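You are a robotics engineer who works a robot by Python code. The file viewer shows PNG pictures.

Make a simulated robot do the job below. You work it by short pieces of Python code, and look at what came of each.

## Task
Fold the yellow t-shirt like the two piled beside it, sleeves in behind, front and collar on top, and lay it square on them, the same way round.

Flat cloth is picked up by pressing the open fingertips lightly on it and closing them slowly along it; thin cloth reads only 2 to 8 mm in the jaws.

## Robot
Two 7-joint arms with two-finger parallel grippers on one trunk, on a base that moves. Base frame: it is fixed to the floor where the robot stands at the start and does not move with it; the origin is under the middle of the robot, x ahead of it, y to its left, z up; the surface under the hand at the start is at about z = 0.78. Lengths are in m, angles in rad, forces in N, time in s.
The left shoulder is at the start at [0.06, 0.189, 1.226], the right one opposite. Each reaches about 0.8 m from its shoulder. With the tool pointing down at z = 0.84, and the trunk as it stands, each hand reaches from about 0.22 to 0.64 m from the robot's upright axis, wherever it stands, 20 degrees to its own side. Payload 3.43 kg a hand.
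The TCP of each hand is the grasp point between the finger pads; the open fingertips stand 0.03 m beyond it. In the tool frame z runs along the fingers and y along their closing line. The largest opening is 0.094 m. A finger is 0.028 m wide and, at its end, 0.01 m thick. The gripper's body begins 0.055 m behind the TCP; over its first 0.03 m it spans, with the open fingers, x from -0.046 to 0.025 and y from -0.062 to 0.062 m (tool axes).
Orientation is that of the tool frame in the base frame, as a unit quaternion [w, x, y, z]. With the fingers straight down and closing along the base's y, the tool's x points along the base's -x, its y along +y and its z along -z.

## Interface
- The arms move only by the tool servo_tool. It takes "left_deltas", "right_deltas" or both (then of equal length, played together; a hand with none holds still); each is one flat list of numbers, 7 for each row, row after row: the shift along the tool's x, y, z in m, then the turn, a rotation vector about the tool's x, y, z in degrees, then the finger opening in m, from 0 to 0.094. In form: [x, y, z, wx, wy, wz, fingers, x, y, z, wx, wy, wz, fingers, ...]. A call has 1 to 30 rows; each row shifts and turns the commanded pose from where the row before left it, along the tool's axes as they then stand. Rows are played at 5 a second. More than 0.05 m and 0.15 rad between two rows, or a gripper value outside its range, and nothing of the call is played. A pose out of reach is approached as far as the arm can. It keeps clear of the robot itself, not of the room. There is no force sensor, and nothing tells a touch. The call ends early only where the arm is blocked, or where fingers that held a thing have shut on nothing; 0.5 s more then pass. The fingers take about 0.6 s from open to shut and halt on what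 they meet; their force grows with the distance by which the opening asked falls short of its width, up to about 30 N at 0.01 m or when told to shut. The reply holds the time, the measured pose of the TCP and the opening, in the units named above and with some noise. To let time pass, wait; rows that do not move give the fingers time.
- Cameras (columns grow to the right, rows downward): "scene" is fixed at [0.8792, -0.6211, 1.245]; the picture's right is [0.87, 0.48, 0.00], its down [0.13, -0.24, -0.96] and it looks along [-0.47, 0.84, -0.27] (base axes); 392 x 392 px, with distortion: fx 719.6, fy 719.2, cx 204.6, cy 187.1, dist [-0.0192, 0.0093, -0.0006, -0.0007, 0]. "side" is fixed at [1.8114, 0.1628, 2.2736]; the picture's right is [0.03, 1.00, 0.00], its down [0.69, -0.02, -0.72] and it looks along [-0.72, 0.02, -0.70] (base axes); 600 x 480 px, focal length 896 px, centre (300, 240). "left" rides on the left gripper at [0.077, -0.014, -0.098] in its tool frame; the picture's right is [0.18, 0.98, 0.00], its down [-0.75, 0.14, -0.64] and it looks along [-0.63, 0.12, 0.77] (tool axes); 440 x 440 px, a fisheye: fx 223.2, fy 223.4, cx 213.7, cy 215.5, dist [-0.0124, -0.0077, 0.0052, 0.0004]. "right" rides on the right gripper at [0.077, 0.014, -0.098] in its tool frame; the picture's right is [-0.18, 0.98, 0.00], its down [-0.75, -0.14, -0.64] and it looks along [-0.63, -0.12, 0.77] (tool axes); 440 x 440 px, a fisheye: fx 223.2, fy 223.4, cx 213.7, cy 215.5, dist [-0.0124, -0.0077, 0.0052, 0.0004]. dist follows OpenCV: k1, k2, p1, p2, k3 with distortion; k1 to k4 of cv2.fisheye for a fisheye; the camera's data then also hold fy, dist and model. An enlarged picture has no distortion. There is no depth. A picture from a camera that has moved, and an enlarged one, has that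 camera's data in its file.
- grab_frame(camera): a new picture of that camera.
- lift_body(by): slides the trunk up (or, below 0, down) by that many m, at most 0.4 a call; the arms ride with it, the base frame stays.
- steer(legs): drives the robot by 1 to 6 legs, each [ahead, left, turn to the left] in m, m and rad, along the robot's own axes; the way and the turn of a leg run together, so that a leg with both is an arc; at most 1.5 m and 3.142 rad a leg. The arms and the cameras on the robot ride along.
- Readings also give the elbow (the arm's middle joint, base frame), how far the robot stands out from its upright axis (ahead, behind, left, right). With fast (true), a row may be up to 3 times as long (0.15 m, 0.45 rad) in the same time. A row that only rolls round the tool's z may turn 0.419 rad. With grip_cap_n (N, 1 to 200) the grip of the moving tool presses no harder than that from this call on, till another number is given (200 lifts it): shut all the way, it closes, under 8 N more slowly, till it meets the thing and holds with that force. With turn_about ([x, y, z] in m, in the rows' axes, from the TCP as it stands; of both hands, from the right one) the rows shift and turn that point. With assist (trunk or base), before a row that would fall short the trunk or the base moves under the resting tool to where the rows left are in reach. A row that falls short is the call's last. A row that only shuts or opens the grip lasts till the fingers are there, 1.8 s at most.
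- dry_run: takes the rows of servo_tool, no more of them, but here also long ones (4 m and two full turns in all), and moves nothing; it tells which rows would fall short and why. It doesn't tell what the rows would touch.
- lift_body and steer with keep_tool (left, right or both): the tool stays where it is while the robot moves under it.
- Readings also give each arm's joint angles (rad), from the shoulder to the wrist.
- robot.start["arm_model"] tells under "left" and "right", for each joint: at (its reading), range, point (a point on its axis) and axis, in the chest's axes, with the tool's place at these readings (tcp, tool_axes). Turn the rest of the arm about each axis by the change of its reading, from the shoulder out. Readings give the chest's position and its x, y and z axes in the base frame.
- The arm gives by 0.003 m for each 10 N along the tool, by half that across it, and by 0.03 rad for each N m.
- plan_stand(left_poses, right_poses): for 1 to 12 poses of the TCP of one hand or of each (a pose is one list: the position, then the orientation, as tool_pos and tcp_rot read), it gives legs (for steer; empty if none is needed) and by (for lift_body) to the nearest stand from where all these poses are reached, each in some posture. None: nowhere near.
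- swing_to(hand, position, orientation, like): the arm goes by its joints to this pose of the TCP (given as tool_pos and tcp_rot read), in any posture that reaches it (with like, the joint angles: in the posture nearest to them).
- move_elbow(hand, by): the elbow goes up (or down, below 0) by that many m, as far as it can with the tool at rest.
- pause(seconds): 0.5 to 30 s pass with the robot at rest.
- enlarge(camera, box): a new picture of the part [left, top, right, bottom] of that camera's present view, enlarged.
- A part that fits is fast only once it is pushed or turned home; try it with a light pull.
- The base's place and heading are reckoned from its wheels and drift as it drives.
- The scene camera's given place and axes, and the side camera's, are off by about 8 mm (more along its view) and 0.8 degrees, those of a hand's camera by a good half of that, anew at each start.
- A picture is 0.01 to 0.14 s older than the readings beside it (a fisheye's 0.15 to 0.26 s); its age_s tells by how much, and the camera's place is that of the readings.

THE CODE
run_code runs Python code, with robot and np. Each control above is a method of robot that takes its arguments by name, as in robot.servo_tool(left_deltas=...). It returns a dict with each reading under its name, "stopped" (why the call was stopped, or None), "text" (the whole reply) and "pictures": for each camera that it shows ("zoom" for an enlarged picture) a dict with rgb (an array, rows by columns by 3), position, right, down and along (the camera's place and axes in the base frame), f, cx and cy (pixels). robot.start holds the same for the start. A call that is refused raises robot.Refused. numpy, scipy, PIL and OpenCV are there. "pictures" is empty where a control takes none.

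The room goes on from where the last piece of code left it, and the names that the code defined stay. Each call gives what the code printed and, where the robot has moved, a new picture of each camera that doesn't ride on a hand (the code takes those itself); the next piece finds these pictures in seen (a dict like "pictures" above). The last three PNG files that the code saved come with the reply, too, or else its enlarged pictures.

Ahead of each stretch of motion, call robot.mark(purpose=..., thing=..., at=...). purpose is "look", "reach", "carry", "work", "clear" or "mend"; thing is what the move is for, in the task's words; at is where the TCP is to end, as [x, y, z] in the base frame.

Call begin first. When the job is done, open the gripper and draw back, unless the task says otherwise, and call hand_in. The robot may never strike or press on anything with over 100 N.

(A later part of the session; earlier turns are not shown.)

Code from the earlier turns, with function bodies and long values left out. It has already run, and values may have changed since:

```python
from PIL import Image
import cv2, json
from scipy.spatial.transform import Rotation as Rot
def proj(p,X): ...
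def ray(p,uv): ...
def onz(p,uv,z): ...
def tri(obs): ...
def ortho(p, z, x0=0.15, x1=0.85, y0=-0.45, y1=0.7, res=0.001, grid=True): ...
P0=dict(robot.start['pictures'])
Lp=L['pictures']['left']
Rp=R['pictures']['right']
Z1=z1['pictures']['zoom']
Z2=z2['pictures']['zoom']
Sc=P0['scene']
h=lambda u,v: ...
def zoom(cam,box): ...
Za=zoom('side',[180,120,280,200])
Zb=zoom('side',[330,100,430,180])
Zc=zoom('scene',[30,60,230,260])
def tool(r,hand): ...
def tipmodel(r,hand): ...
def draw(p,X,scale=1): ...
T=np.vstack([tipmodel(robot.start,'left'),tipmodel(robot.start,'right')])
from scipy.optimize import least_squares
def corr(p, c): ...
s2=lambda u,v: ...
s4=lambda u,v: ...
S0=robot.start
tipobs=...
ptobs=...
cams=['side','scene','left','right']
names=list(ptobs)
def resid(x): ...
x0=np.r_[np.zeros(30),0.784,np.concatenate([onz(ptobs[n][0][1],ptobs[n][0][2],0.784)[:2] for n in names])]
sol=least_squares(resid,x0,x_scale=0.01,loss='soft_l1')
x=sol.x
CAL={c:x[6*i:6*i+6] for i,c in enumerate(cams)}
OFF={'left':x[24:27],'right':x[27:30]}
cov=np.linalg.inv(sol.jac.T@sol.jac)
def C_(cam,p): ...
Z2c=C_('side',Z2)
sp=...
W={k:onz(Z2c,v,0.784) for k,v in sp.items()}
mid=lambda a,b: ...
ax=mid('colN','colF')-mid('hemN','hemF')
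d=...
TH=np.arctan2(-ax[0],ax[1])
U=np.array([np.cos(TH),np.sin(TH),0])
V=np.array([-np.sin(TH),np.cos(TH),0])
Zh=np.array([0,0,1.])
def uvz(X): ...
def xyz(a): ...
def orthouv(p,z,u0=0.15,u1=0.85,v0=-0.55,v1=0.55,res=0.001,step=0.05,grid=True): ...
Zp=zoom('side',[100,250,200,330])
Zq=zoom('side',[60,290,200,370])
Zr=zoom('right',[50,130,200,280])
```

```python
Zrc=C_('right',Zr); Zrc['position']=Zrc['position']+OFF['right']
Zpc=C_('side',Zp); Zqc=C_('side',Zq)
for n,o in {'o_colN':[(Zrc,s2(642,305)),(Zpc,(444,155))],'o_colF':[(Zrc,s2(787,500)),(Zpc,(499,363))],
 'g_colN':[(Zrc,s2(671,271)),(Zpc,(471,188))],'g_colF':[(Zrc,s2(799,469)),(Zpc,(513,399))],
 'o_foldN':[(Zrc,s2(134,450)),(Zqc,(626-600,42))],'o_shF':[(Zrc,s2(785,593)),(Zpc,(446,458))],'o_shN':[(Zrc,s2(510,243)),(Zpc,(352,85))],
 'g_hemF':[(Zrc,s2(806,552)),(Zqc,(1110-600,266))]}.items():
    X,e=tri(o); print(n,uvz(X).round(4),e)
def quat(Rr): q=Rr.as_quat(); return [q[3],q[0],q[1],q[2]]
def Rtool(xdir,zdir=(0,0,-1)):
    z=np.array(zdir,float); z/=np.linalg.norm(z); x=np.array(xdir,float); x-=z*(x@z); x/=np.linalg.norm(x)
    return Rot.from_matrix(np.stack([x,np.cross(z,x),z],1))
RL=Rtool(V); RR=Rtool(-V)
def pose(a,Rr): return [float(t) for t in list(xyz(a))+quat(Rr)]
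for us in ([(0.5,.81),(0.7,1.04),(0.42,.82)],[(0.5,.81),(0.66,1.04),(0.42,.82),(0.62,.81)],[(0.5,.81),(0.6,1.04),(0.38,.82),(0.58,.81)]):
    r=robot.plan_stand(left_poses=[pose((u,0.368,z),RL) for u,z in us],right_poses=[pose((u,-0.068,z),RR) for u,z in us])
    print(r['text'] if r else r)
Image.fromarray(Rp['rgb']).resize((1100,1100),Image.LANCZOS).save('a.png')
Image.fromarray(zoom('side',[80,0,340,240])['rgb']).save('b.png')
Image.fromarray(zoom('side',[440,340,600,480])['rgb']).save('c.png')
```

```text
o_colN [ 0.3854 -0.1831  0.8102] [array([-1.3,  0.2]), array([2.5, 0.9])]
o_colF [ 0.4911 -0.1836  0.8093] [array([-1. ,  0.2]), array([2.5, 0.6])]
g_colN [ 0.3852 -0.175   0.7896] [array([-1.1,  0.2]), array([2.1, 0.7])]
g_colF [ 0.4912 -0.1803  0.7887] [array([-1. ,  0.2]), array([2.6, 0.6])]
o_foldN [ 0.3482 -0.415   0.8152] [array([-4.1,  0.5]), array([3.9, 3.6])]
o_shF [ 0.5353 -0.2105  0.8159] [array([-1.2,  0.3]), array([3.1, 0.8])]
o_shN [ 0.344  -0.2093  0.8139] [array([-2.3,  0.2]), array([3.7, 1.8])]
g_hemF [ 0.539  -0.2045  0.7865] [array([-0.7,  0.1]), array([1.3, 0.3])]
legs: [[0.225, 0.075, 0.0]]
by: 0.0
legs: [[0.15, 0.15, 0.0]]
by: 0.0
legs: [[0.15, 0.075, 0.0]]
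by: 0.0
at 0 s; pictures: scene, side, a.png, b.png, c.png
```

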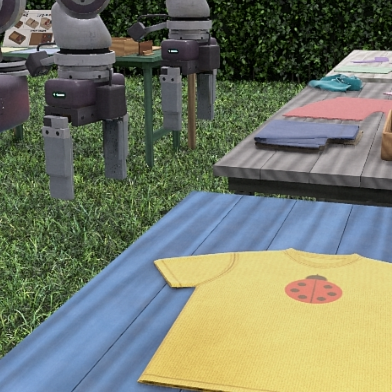

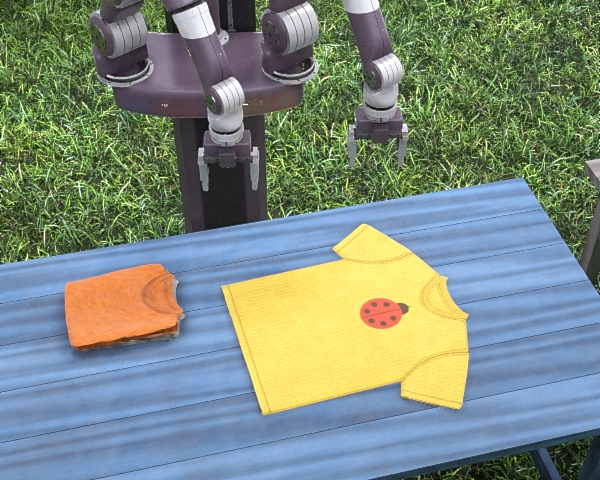

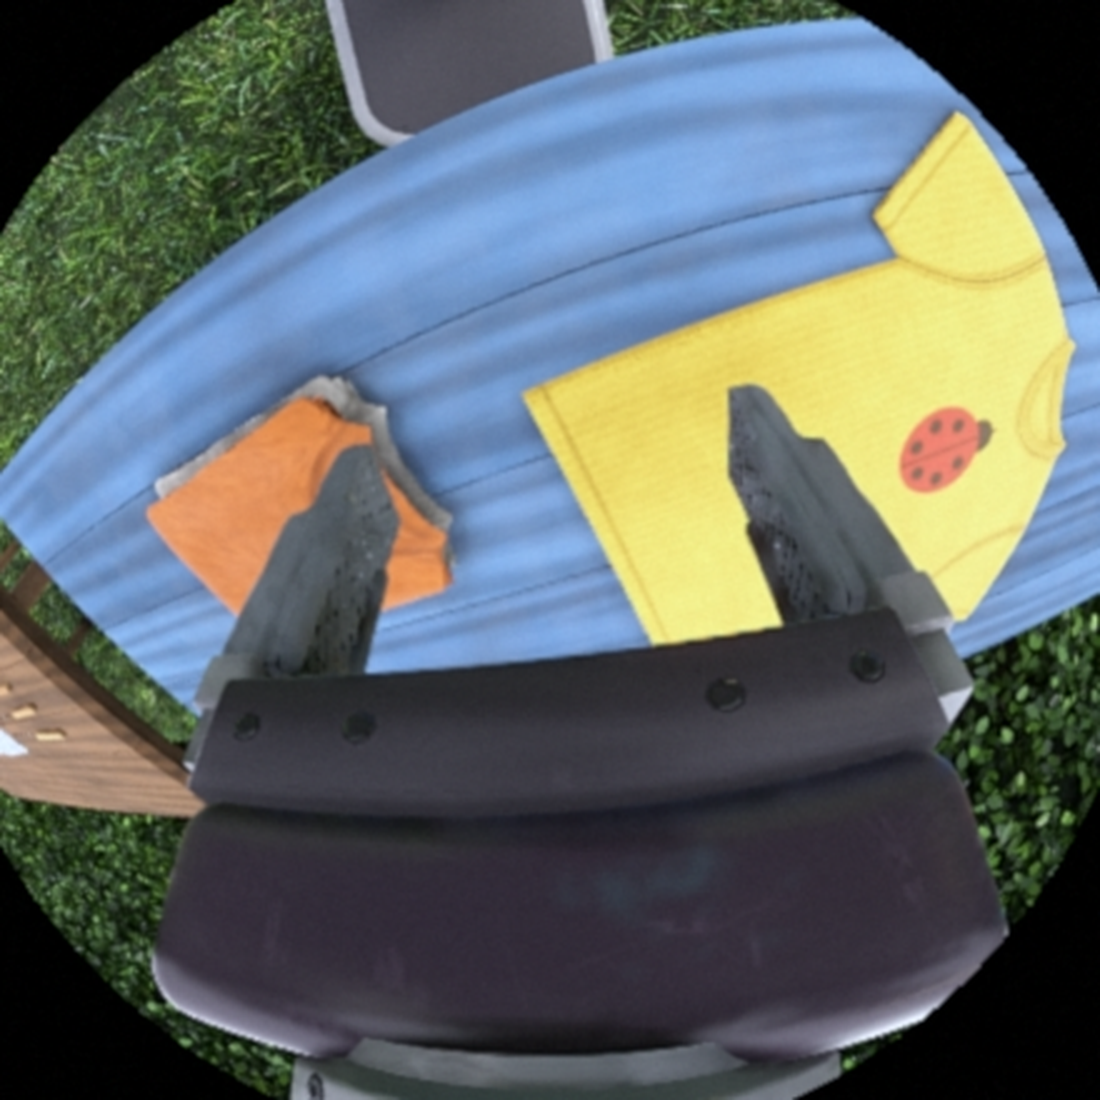

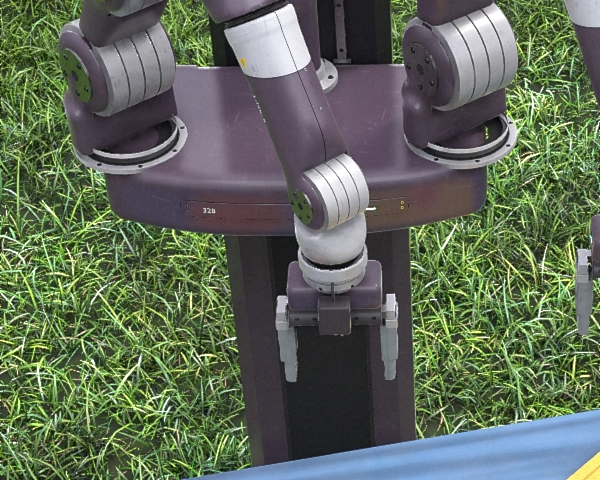

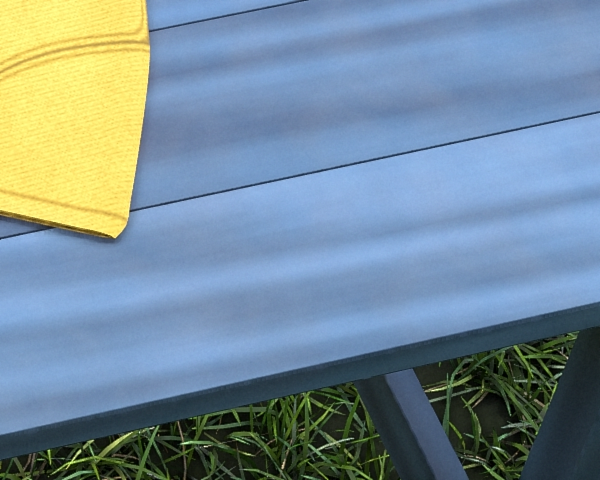

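```python
from scipy.spatial.transform import Slerp
def rd(n=6):
    rs=[robot.grab_frame(camera='side') for _ in range(n)]
    out={}
    for hd in('left','right'):
        ps=np.array([r[hd+'_tool_pos'] for r in rs]); out[hd]=(ps.mean(0),Rot.concatenate([tool(r,hd)[1] for r in rs]).mean(),np.mean([r[hd+'_gripper_width'] for r in rs]),ps.std(0))
    return out,rs[-1]
o,r=rd(); print(o['left'][3],r['text'])
tgt=xyz([0.08,0.15,0])[:2]; d=Rot.from_rotvec([0,0,-TH/2]).apply([*tgt,0])[:2]/np.sinc(TH/2/np.pi)
robot.mark(purpose='reach',thing='yellow t-shirt',at=[float(a) for a in xyz([0.501,0.365,0.813])])
r=robot.steer(legs=[[float(d[0]),float(d[1]),float(TH)]])
print(r['text'])
```

```text
Traceback (most recent call last):
  File "code7", line 9, in <module>
    o,r=rd(); print(o['left'][3],r['text'])
        ~~^^
  File "code7", line 7, in rd
    ps=np.array([r[hd+'_tool_pos'] for r in rs]); out[hd]=(ps.mean(0),Rot.concatenate([tool(r,hd)[1] for r in rs]).mean(),np.mean([r[hd+'_gripper_width'] for r in rs]),ps.std(0))
                 ~^^^^^^^^^^^^^^^^
KeyError: 'left_tool_pos'
at 0 s; pictures: none, as the robot has not moved
```

```python
g=robot.grab_frame(camera='side'); print({k:v for k,v in g.items() if k!='pictures'})
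d_=robot.dry_run(left_deltas=[0,0,0.01,0,0,0,0.094]); print({k:v for k,v in d_.items() if k!='pictures'})
print(np.degrees(TH),U,V)
```

```text
{'stopped': None, 'text': 'taken', 'taken': ''}
{'stopped': None, 'text': 'every row is in reach', 'every row is in reach': ''}
15.038337654621387 [0.96575243 0.25946531 0.        ] [-0.25946531  0.96575243  0.        ]
at 0 s; pictures: scene, side
```

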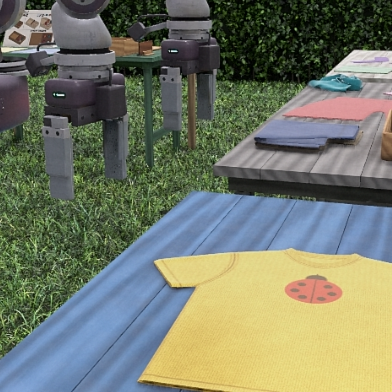

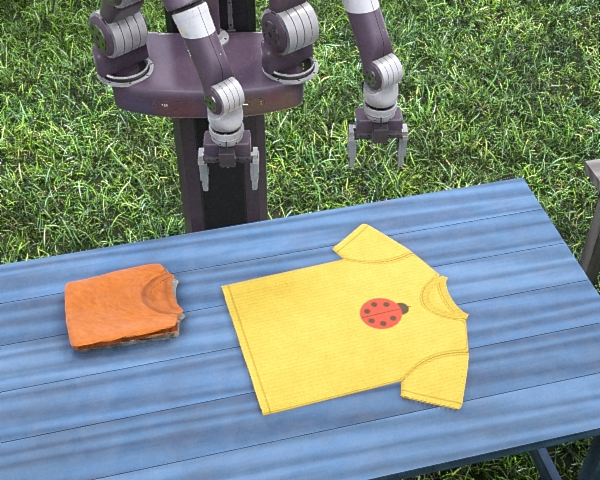

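```python
tgt=xyz([0.08,0.15,0])[:2]; d=Rot.from_rotvec([0,0,-TH/2]).apply([*tgt,0])[:2]/np.sinc(TH/2/np.pi)
robot.mark(purpose='reach',thing='yellow t-shirt',at=[float(a) for a in xyz([0.501,0.365,0.813])])
last=robot.steer(legs=[[float(d[0]),float(d[1]),float(TH)]])
print(last['text']); print(tgt)
```

```text
t: 1.9
left_tool_pos: [0.2306, 0.6031, 1.0569]
left_tcp_rot: [-0.003, -0.137, 0.991, -0.005]
left_gripper_width: 0.094
left_joint angles: [0.642, -0.023, 0.777, 1.838, 0.003, 0.555, -0.641]
left_elbow: [0.1258, 0.467, 1.477]
right_tool_pos: [0.3564, 0.3166, 1.0381]
right_tcp_rot: [0.001, -0.137, 0.991, -0.001]
right_gripper_width: 0.094
right_joint angles: [-0.716, 0.44, 0.358, 1.791, -0.005, 0.552, 0.714]
right_elbow: [0.26, 0.17, 1.456]
trunk travel left (down, up): [-0.798, 0.192]
robot x, y, heading: [0.0376, 0.1687, 0.27]
stands out: [0.4, 0.25, 0.43, 0.28]
chest position: [0.0394, 0.1688, 1.2256]
chest axes: [[0.9641, 0.2655, -0.0013], [-0.2655, 0.9641, -0.0026], [0.0005, 0.0029, 1.0]]
[0.0383404  0.16562009]
at 2 s; pictures: scene, side
```

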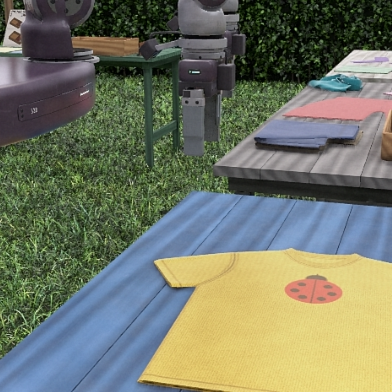

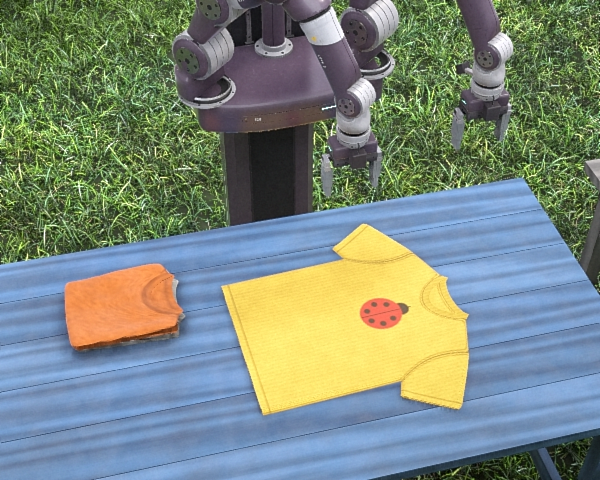

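```python
HANDS=('left','right')
CMD={hd:[*tool(last,hd),0.094] for hd in HANDS}
def sync(r,hands=HANDS):
    for hd in hands: CMD[hd][0],CMD[hd][1]=tool(r,hd)
def seg(a,b,n,ease=False):
    # a,b = (pos,Rot,width) -> n poses
    sl=Slerp([0,1],Rot.concatenate([a[1],b[1]])); out=[]
    for i in range(1,n+1):
        s=i/n
        if ease: s=0.5*s+0.5*(3*s*s-2*s**3)
        out.append((a[0]+(b[0]-a[0])*s,sl(s),a[2]+(b[2]-a[2])*s))
    return out
def rows(hd,poses,start=None):
    p,Rr,_=start or CMD[hd]; out=[]
    for q,Q,w in poses:
        out+=list(Rr.inv().apply(q-p))+list(np.degrees((Rr.inv()*Q).as_rotvec()))+[float(np.clip(w,0,0.094))]
        p,Rr=q,Q
    return [float(a) for a in out]
def dry(paths):
    return robot.dry_run(**{hd+'_deltas':rows(hd,ps) for hd,ps in paths.items()})['text']
def report(r):
    print('t',r['t'],'stopped',r['stopped'])
    for hd in HANDS:
        p,Rr=tool(r,hd); print(hd,'uvz',uvz(p).round(4),'err mm',(uvz(p-CMD[hd][0])*1000).round(1),'rot err',np.degrees((Rr*CMD[hd][1].inv()).as_rotvec()).round(1),'w',r[hd+'_gripper_width'],r[hd+'_joint angles'])
def play(paths,**kw):
    global last
    r=robot.servo_tool(**{hd+'_deltas':rows(hd,ps) for hd,ps in paths.items()},**kw)
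    for hd,ps in paths.items(): CMD[hd]=list(ps[-1])
    last=r; report(r)
    if r['stopped'] or 'short' in r['text']: print(r['text'])
    return r
def hp():
    return {hd:robot.grab_frame(camera=hd)['pictures'][hd] for hd in HANDS}
def showh(H,name='h.png',s=2):
    Image.fromarray(np.hstack([cv2.resize(H[hd]['rgb'],None,fx=s,fy=s,interpolation=cv2.INTER_CUBIC) for hd in HANDS])).save(name)
H1=hp(); S1=last
Za1=zoom('side',[300,120,400,200]); Zb1=zoom('side',[430,80,530,160])
paths={'left':seg(CMD['left'],(xyz([0.501,0.365,0.865]),RL,0.045),15,True),
       'right':seg(CMD['right'],(xyz([0.501,-0.069,0.865]),RR,0.045),15,True)}
t=dry(paths); print(t)
if 'every row' in t:
    play(paths); H2=hp(); S2=last; showh(H2)
```

```text
every row is in reach
t 6.2 stopped None
left uvz [0.5001 0.3626 0.8672] err mm [-0.9 -2.4  2.2] rot err [ 0.1 -0.1  0.1] w 0.0441 [0.059, 0.648, 0.873, 1.361, -0.003, 0.257, -1.634]
right uvz [ 0.4999 -0.0714  0.8655] err mm [-1.1 -2.4  0.5] rot err [ 0.1  0.1 -0.1] w 0.0441 [0.099, 0.819, 0.548, 1.607, 0.014, 0.166, -1.677]
at 6 s; pictures: scene, side, h.png
```

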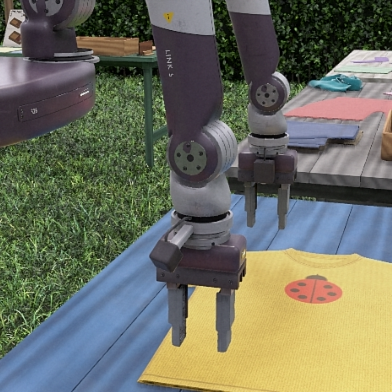

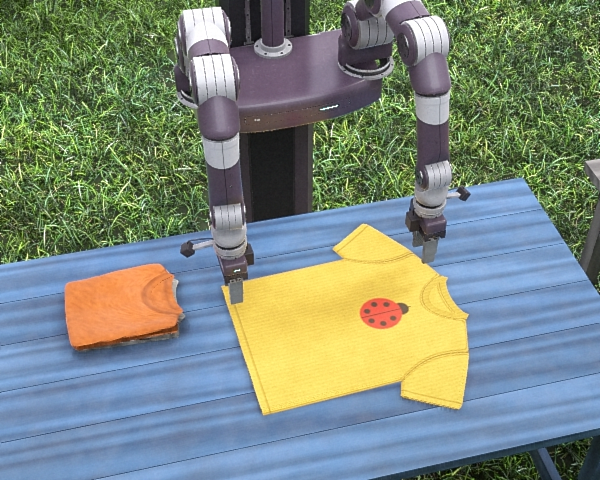

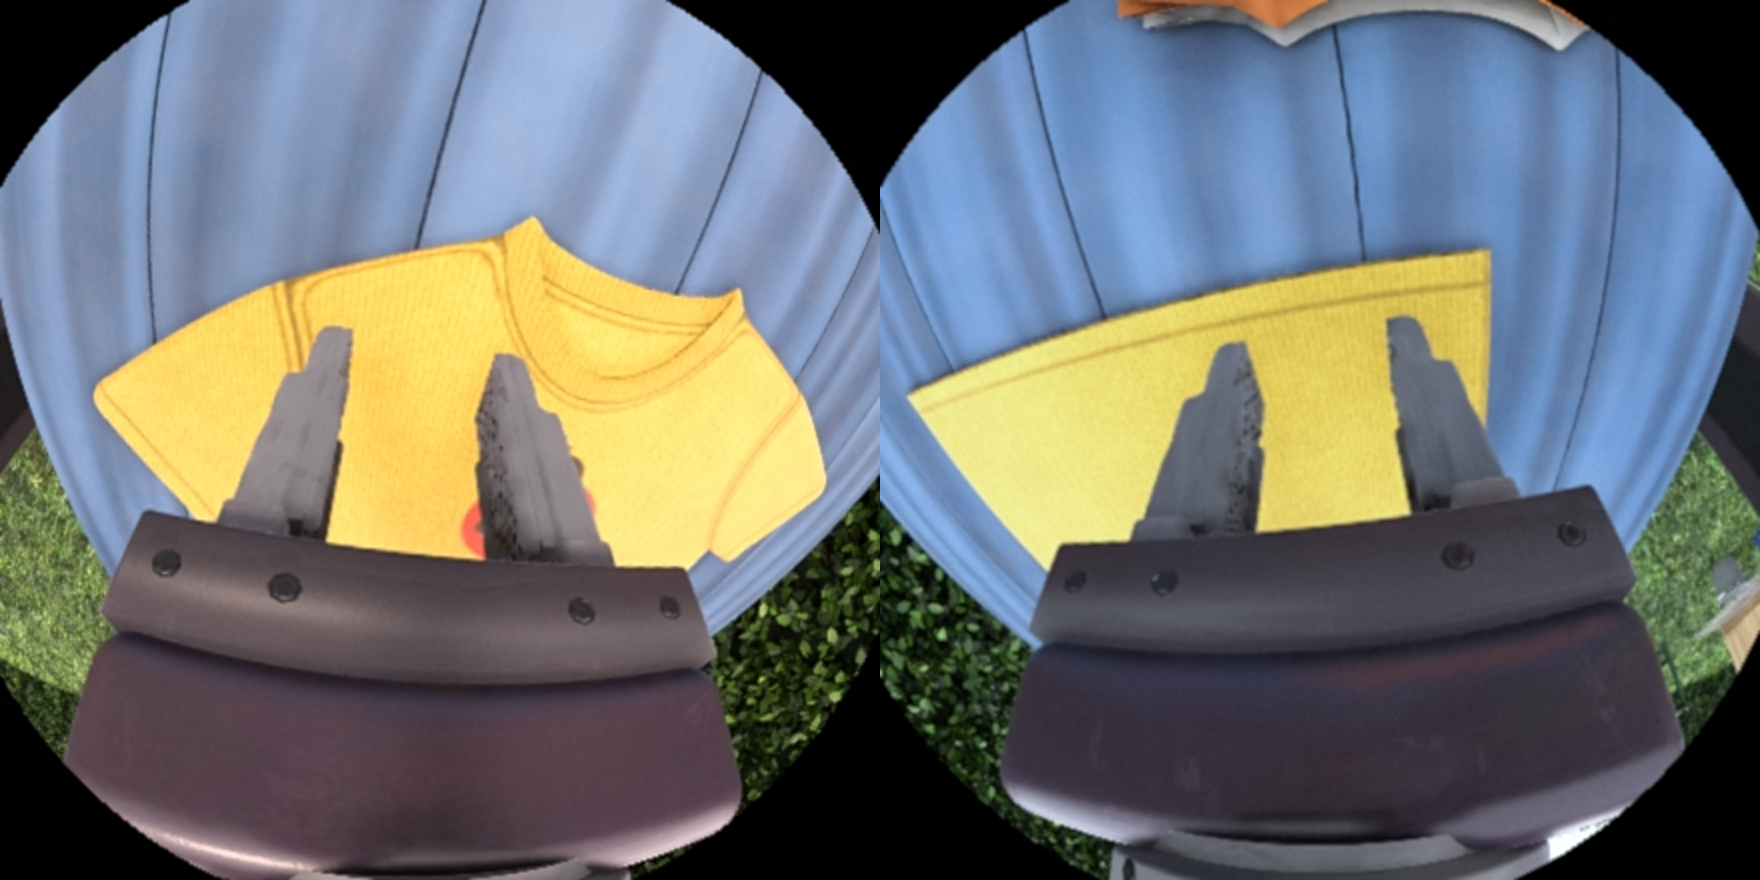

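```python
print(last['t'], {hd:uvz(CMD[hd][0]).round(4) for hd in HANDS})
L2=C_('left',H2['left']); R2=C_('right',H2['right'])
for z in (0.778,0.782,0.786,0.79):
    a=uvz(onz(R2,s2(610,250),z)); b=uvz(onz(R2,s2(27,397),z))
    c=uvz(onz(L2,s2(533,216),z)); e=uvz(onz(L2,s2(740,288),z)); f=uvz(onz(L2,s2(94,392),z)); g=uvz(onz(L2,s2(827,485),z))
    print(z,'hem',a[:2].round(4),b[:2].round(4),round(np.linalg.norm(a-b),4),'col',c[:2].round(4),e[:2].round(4),round(np.linalg.norm(c-e),4),'slv',f[:2].round(4),g[:2].round(4),round(np.linalg.norm(f-g),4))
Zs2=zoom('scene',[130,270,270,392]); Zs3=zoom('scene',[220,180,340,300])
Zd2=zoom('side',[190,250,290,330]); Zd3=zoom('side',[380,210,480,290])
def tipc(r,hd):
    p,Rr=tool(r,hd); w=r[hd+'_gripper_width']/2
    return np.array([p+Rr.apply([sx*0.014,s*(w+t),0.03]) for s in(-1,1) for sx in(-1,1) for t in(0,0.01)])
def dots(p,X,scale=1,col=(255,0,0)):
    im=cv2.resize(p['rgb'],None,fx=scale,fy=scale,interpolation=cv2.INTER_CUBIC)
    for uv in proj(p,X): cv2.circle(im,tuple(int(round((a+.5)*scale-.5)) for a in uv),2,col,-1)
    return im
T=np.vstack([tipc(last,hd)+OFF[hd] for hd in HANDS])
Image.fromarray(np.hstack([dots(C_('scene',Zs2),T,2),dots(C_('scene',Zs3),T,2)])).save('a.png')
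Image.fromarray(np.hstack([dots(C_('side',Zd2),T),dots(C_('side',Zd3),T)])).save('b.png')
Image.fromarray(np.hstack([dots(L2,tipc(last,'left'),4)[400:1100,500:1300],dots(R2,tipc(last,'right'),4)[400:1100,500:1300]])).save('c.png')
```

```text
6.2 {'left': array([0.501, 0.365, 0.865]), 'right': array([ 0.501, -0.069,  0.865])}
0.778 hem [ 0.423  -0.0843] [ 0.7938 -0.0791] 0.3708 col [0.5371 0.4094] [0.654  0.4102] 0.1168 slv [0.3134 0.2857] [0.8838 0.2902] 0.5704
0.782 hem [ 0.4245 -0.0857] [ 0.7872 -0.0806] 0.3627 col [0.536 0.41 ] [0.6502 0.4108] 0.1142 slv [0.3172 0.2891] [0.8749 0.2935] 0.5577
0.786 hem [ 0.426  -0.0871] [ 0.7806 -0.0821] 0.3546 col [0.5349 0.4107] [0.6465 0.4115] 0.1116 slv [0.3211 0.2925] [0.8661 0.2968] 0.545
0.79 hem [ 0.4275 -0.0885] [ 0.774  -0.0836] 0.3465 col [0.5337 0.4113] [0.6428 0.4121] 0.109 slv [0.3249 0.2959] [0.8572 0.3001] 0.5323
at 6 s; pictures: a.png, b.png, c.png
```

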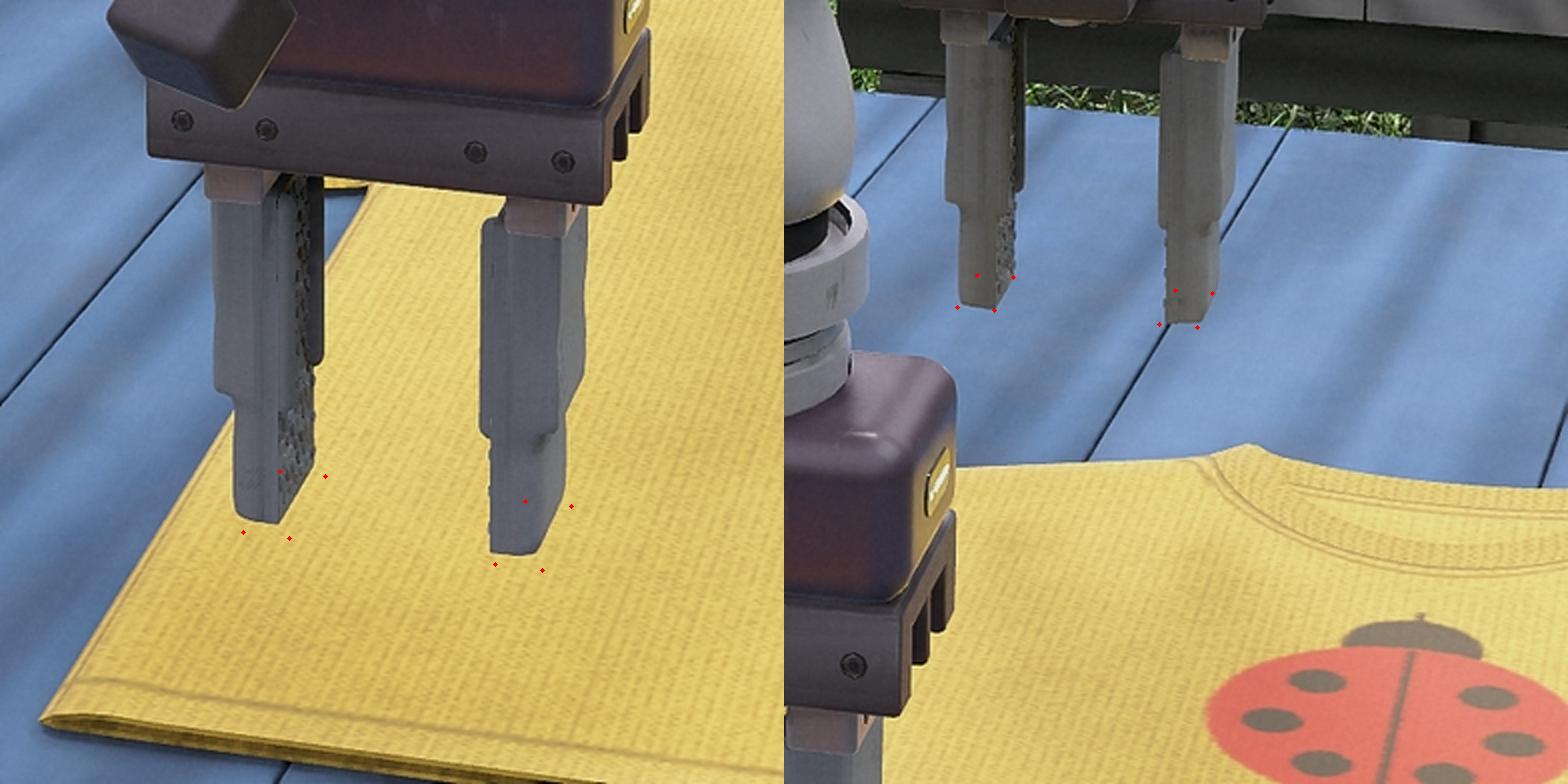

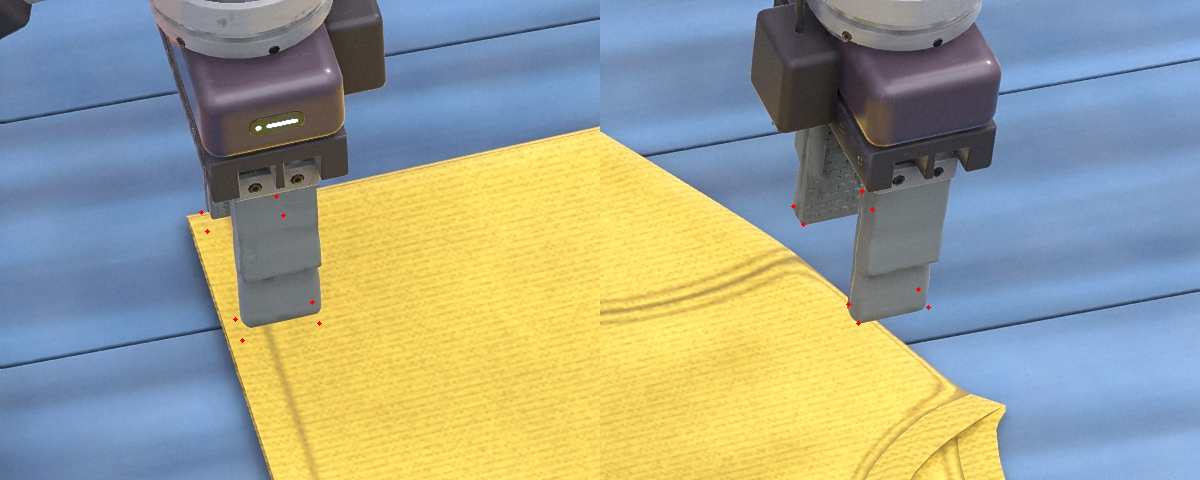

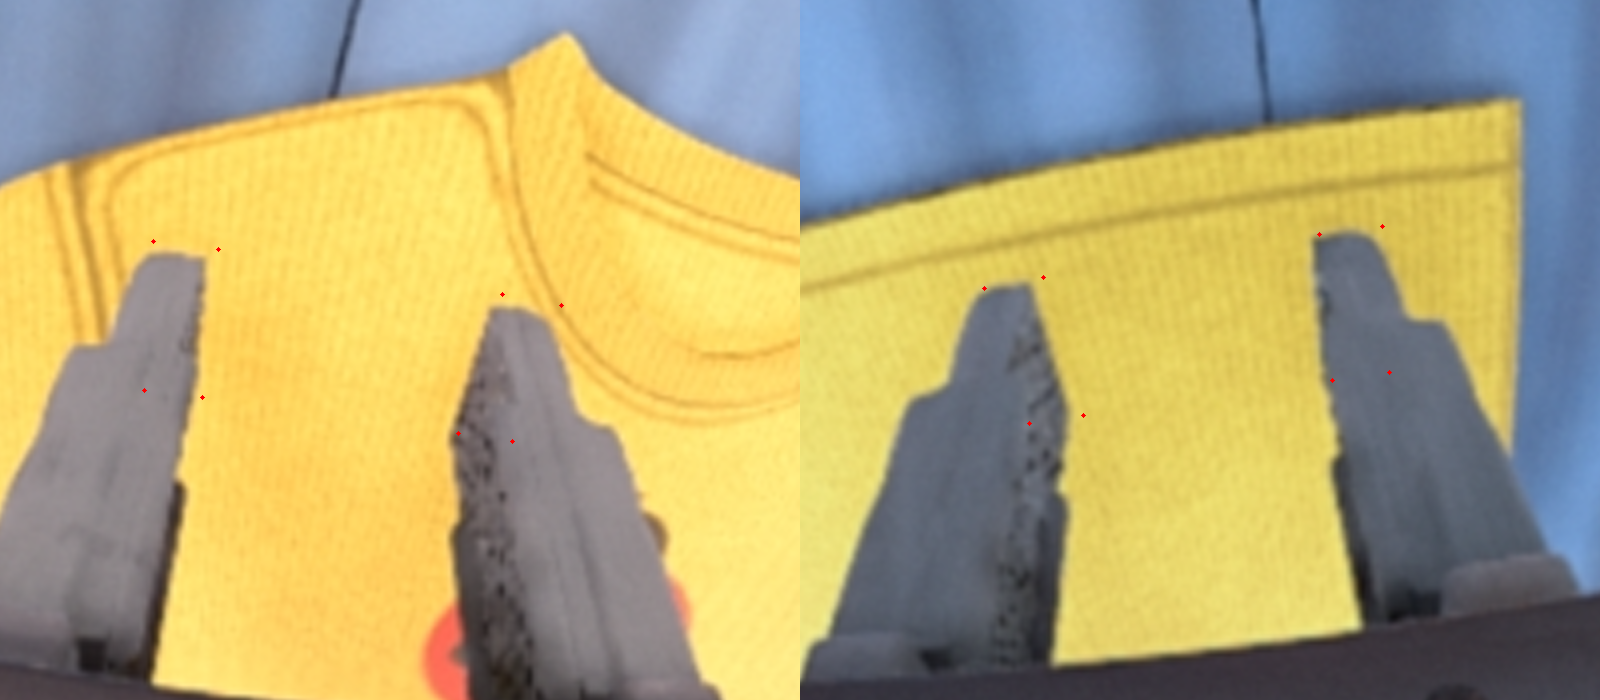

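```python
sync(last)
robot.mark(purpose='reach',thing='yellow t-shirt',at=[float(a) for a in xyz([0.497,0.365,0.809])])
G={'left':np.array([0.497,0.365]),'right':np.array([0.504,-0.069])}; RH={'left':RL,'right':RR}
paths={}
for hd in HANDS:
    a=(xyz([*G[hd],0.817]),RH[hd],0.045); b=(xyz([*G[hd],0.8095]),RH[hd],0.045)
    paths[hd]=seg(CMD[hd],a,4)+seg(a,b,3)
play(paths)
H3=hp(); showh(H3)
Zs2=zoom('scene',[130,292,260,392]); Zs3=zoom('scene',[220,200,340,300])
Image.fromarray(np.hstack([cv2.resize(Z['rgb'],None,fx=2,fy=2,interpolation=cv2.INTER_CUBIC) for Z in(Zs2,Zs3)])).save('a.png')
```

```text
t 8.0 stopped None
left uvz [0.4971 0.3656 0.8112] err mm [0.1 0.6 1.7] rot err [ 0.  -0.2  0.1] w 0.0441 [0.07, 0.84, 0.874, 1.232, 0.0, 0.194, -1.646]
right uvz [ 0.5041 -0.069   0.8118] err mm [0.1 0.  2.3] rot err [ 0.2 -0.1 -0.1] w 0.0441 [0.091, 0.997, 0.552, 1.464, 0.012, 0.126, -1.665]
at 8 s; pictures: scene, side, h.png, a.png
```

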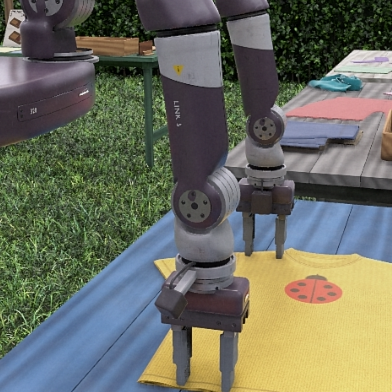

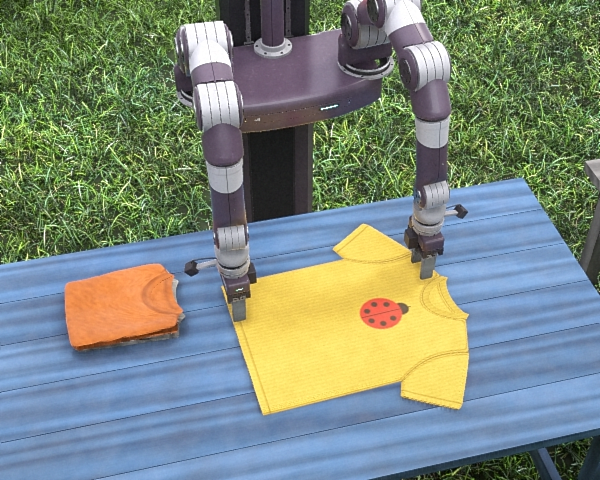

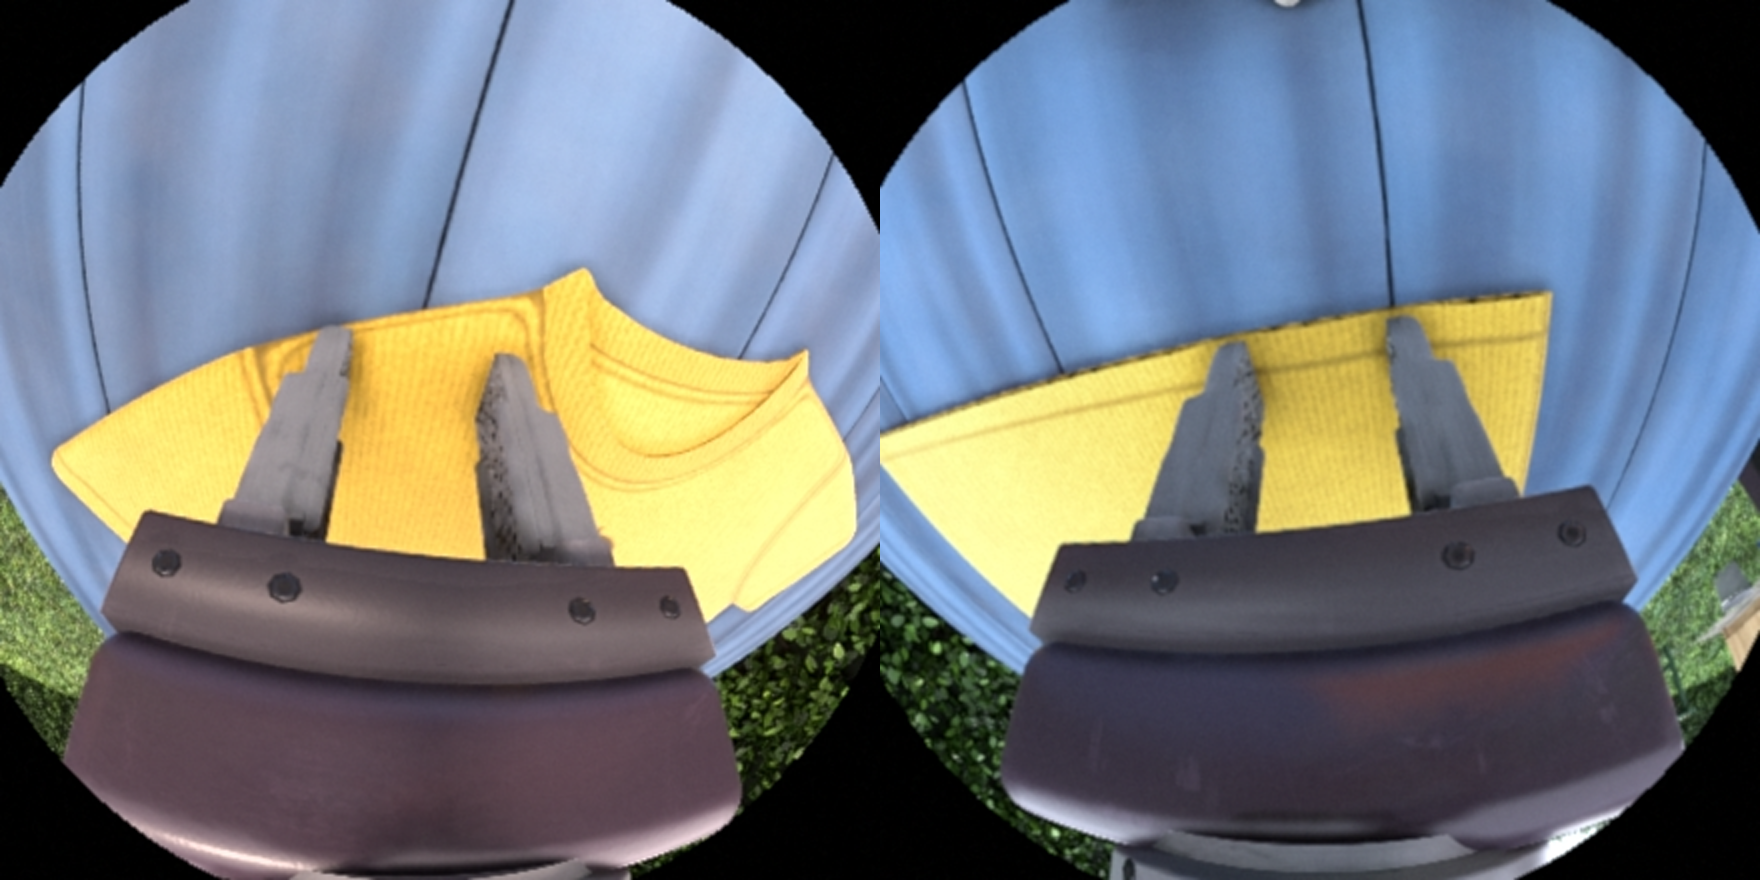

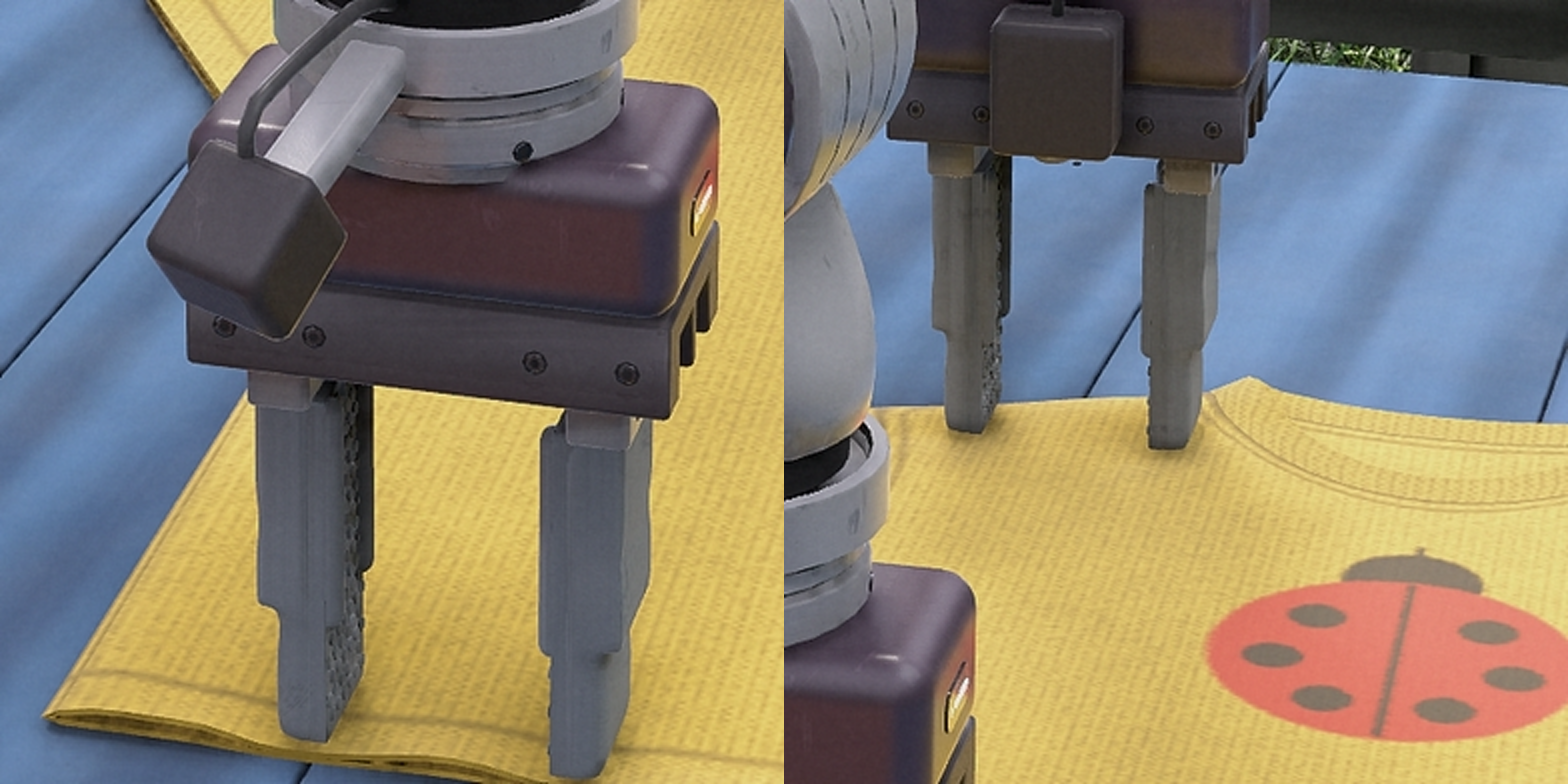

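```python
ws=[0.040,0.035,0.030,0.025,0.020,0.016,0.012,0.006,0.0,0.0]
paths={hd:[(CMD[hd][0],CMD[hd][1],w) for w in ws] for hd in HANDS}
play(paths)
H4=hp(); showh(H4)
def zz(cam,boxes,name,s=2):
    Zs=[zoom(cam,b) for b in boxes]
    Image.fromarray(np.hstack([cv2.resize(Z['rgb'],None,fx=s,fy=s,interpolation=cv2.INTER_CUBIC) for Z in Zs])).save(name); return Zs
zz('scene',[[130,292,260,392],[220,200,340,300]],'a.png')
```

```text
t 17.8 stopped stopped in row 8 (right hand): the held thing left the tool; the commanded pose is now the measured one
left uvz [0.4976 0.3654 0.8118] err mm [0.6 0.4 2.3] rot err [-0.1  0.1 -0.1] w 0.0044 [0.068, 0.838, 0.867, 1.239, 0.0, 0.197, -1.644]
right uvz [ 0.505  -0.0695  0.8125] err mm [ 1.  -0.5  3. ] rot err [-0.  -0.3 -0.1] w 0.0067 [0.091, 0.993, 0.55, 1.47, -0.005, 0.126, -1.648]
t: 17.8
left_tool_pos: [0.3858, 0.482, 0.8118]
left_tcp_rot: [0.0, 0.609, 0.793, -0.001]
left_gripper_width: 0.0044
left_joint angles: [0.068, 0.838, 0.867, 1.239, 0.0, 0.197, -1.644]
left_elbow: [0.3018, 0.4531, 1.2761]
right_tool_pos: [0.5057, 0.0639, 0.8125]
right_tcp_rot: [-0.001, 0.793, -0.609, 0.002]
right_gripper_width: 0.0067
right_joint angles: [0.091, 0.993, 0.55, 1.47, -0.005, 0.126, -1.648]
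right_elbow: [0.435, 0.0508, 1.2831]
left joints allow a turn about the tool's z of: [1.396, -4.538]
right joints allow a turn about the tool's z of: [4.538, -1.396]
trunk travel left (down, up): [-0.798, 0.192]
robot x, y, heading: [0.0377, 0.1687, 0.27]
stands out: [0.47, 0.25, 0.32, 0.33]
chest position: [0.041, 0.1662, 1.2255]
chest axes: [[0.9641, 0.2654, -0.0021], [-0.2654, 0.9641, -0.0001], [0.002, 0.0006, 1.0]]
stopped in row 8 (right hand): the held thing left the tool; the commanded pose is now the measured one
at 18 s; pictures: scene, side, h.png, a.png
```

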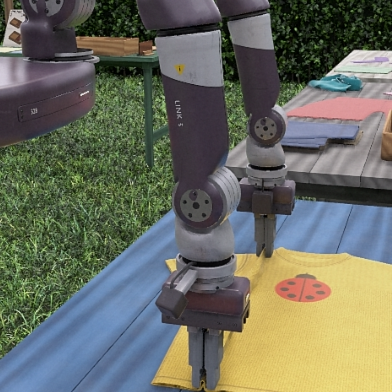

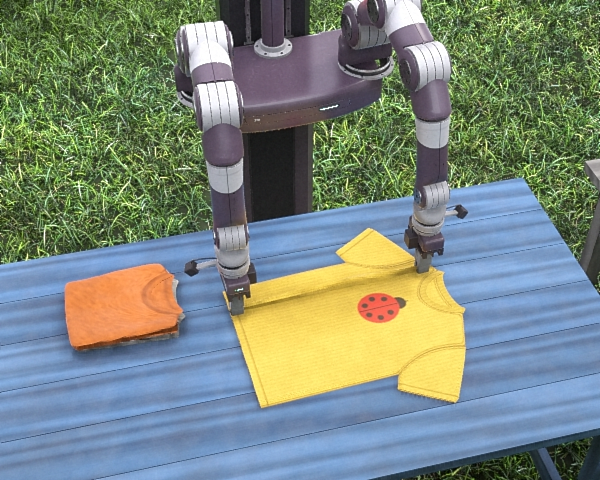

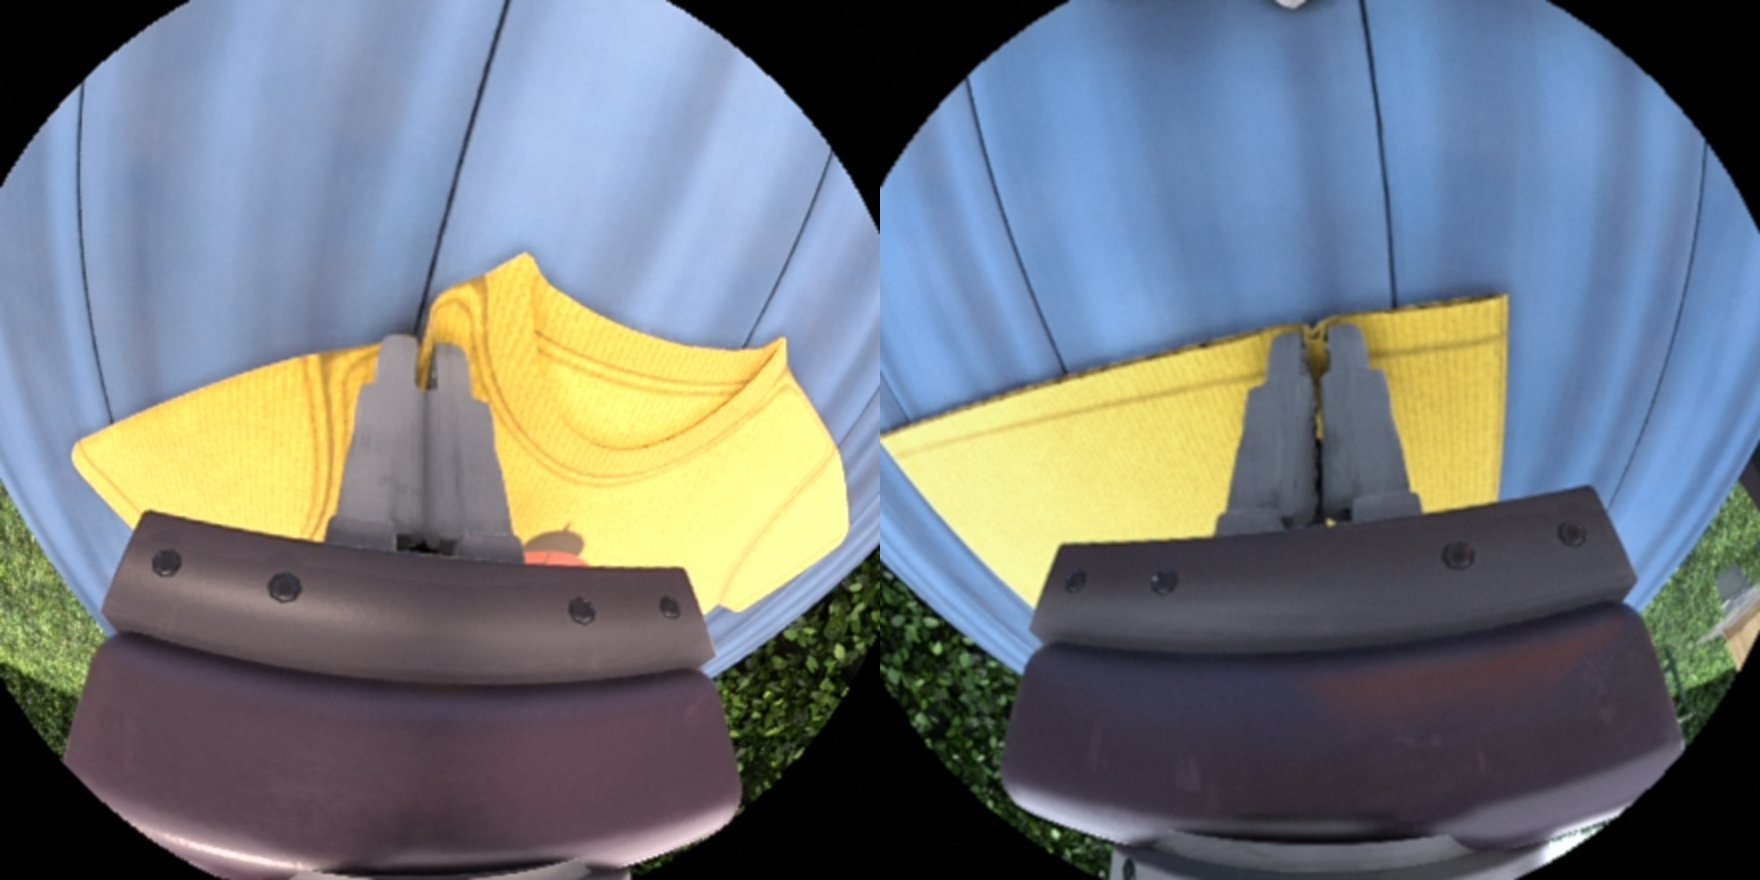

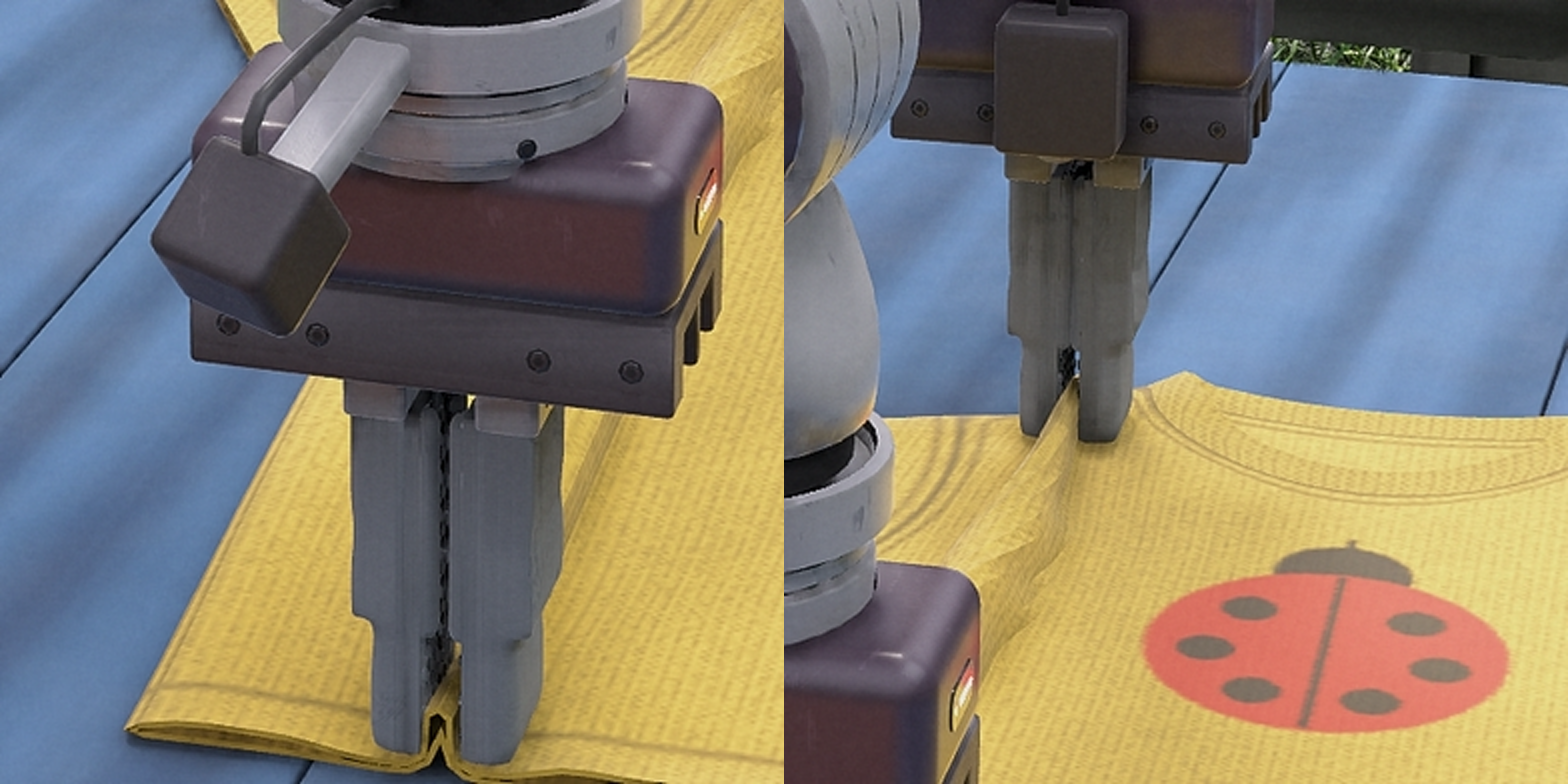

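```python
sync(last)
def tipPose(hd,u,v,ztip,tilt=0,w=0.0):
    # tilt>0: fingers lean toward +u
    t=np.radians(tilt); zd=np.sin(t)*U-np.cos(t)*Zh
    Rr=Rtool(V if hd=='left' else -V,zd)
    return (xyz([u,v,ztip])-0.03*zd,Rr,w)
VV={'left':0.3665,'right':-0.0705}; DU={'left':-0.0035,'right':0.0035}
robot.mark(purpose='work',thing='yellow t-shirt',at=[float(a) for a in xyz([0.58,0.366,1.03])])
paths={}
for hd in HANDS:
    a=(CMD[hd][0],CMD[hd][1],0.0)
    b=tipPose(hd,0.60+DU[hd],VV[hd],1.0,15)
    paths[hd]=[a]+seg(a,b,14,True)
t=dry(paths); print(t)
# test the way down too
for uf,tl in((0.36,30),(0.38,30),(0.36,20)):
    p2={hd:[paths[hd][-1],tipPose(hd,uf+DU[hd],VV[hd],0.795,tl)] for hd in HANDS}
    print(uf,tl,dry(p2))
if 'every row' in t:
    play(paths); H5=hp(); showh(H5)
```

```text
every row is in reach
0.36 30 left hand would fall short: row 2 (row 2: joint 3 at its end (1 is at the shoulder); short by 0.183 m and 0.14 rad; the last pose is in reach with the trunk moved by 0.05 m; with assist the robot looks for a place from which the rows are in reach)
right hand would fall short: row 2 (row 2: joint 3, 7 at its end (1 is at the shoulder); short by 0.175 m and 0.14 rad; the last pose is in reach with the trunk moved by 0.05 m; with assist the robot looks for a place from which the rows are in reach)
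0.38 30 left hand would fall short: row 2 (row 2: joint 3 at its end (1 is at the shoulder); short by 0.17 m and 0.14 rad; another posture of the arm reaches the last pose; with assist the robot looks for a place from which the rows are in reach)
right hand would fall short: row 2 (row 2: joint 3, 7 at its end (1 is at the shoulder); short by 0.162 m and 0.14 rad; another posture of the arm reaches the last pose; with assist the robot looks for a place from which the rows are in reach)
0.36 20 left hand would fall short: row 2 (row 2: joint 3 at its end (1 is at the shoulder); short by 0.145 m and 0.035 rad; another posture of the arm reaches the last pose; with assist the robot looks for a place from which the rows are in reach)
right hand would fall short: row 2 (row 2: joint 3, 7 at its end (1 is at the shoulder); short by 0.138 m and 0.035 rad; another posture of the arm reaches the last pose; with assist the robot looks for a place from which the rows are in reach)
t 21.6 stopped None
left uvz [0.5884 0.3659 1.0283] err mm [-0.4 -0.6 -0.7] rot err [ 0.2 -0.1 -0.1] w 0.0042 [0.061, 0.328, 0.723, 1.457, 0.047, 0.368, -1.682]
right uvz [ 0.5958 -0.0702  1.0276] err mm [ 0.1  0.3 -1.4] rot err [0.1 0.  0.1] w 0.0034 [0.086, 0.504, 0.407, 1.655, 0.075, 0.314, -1.721]
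at 22 s; pictures: scene, side, h.png
```

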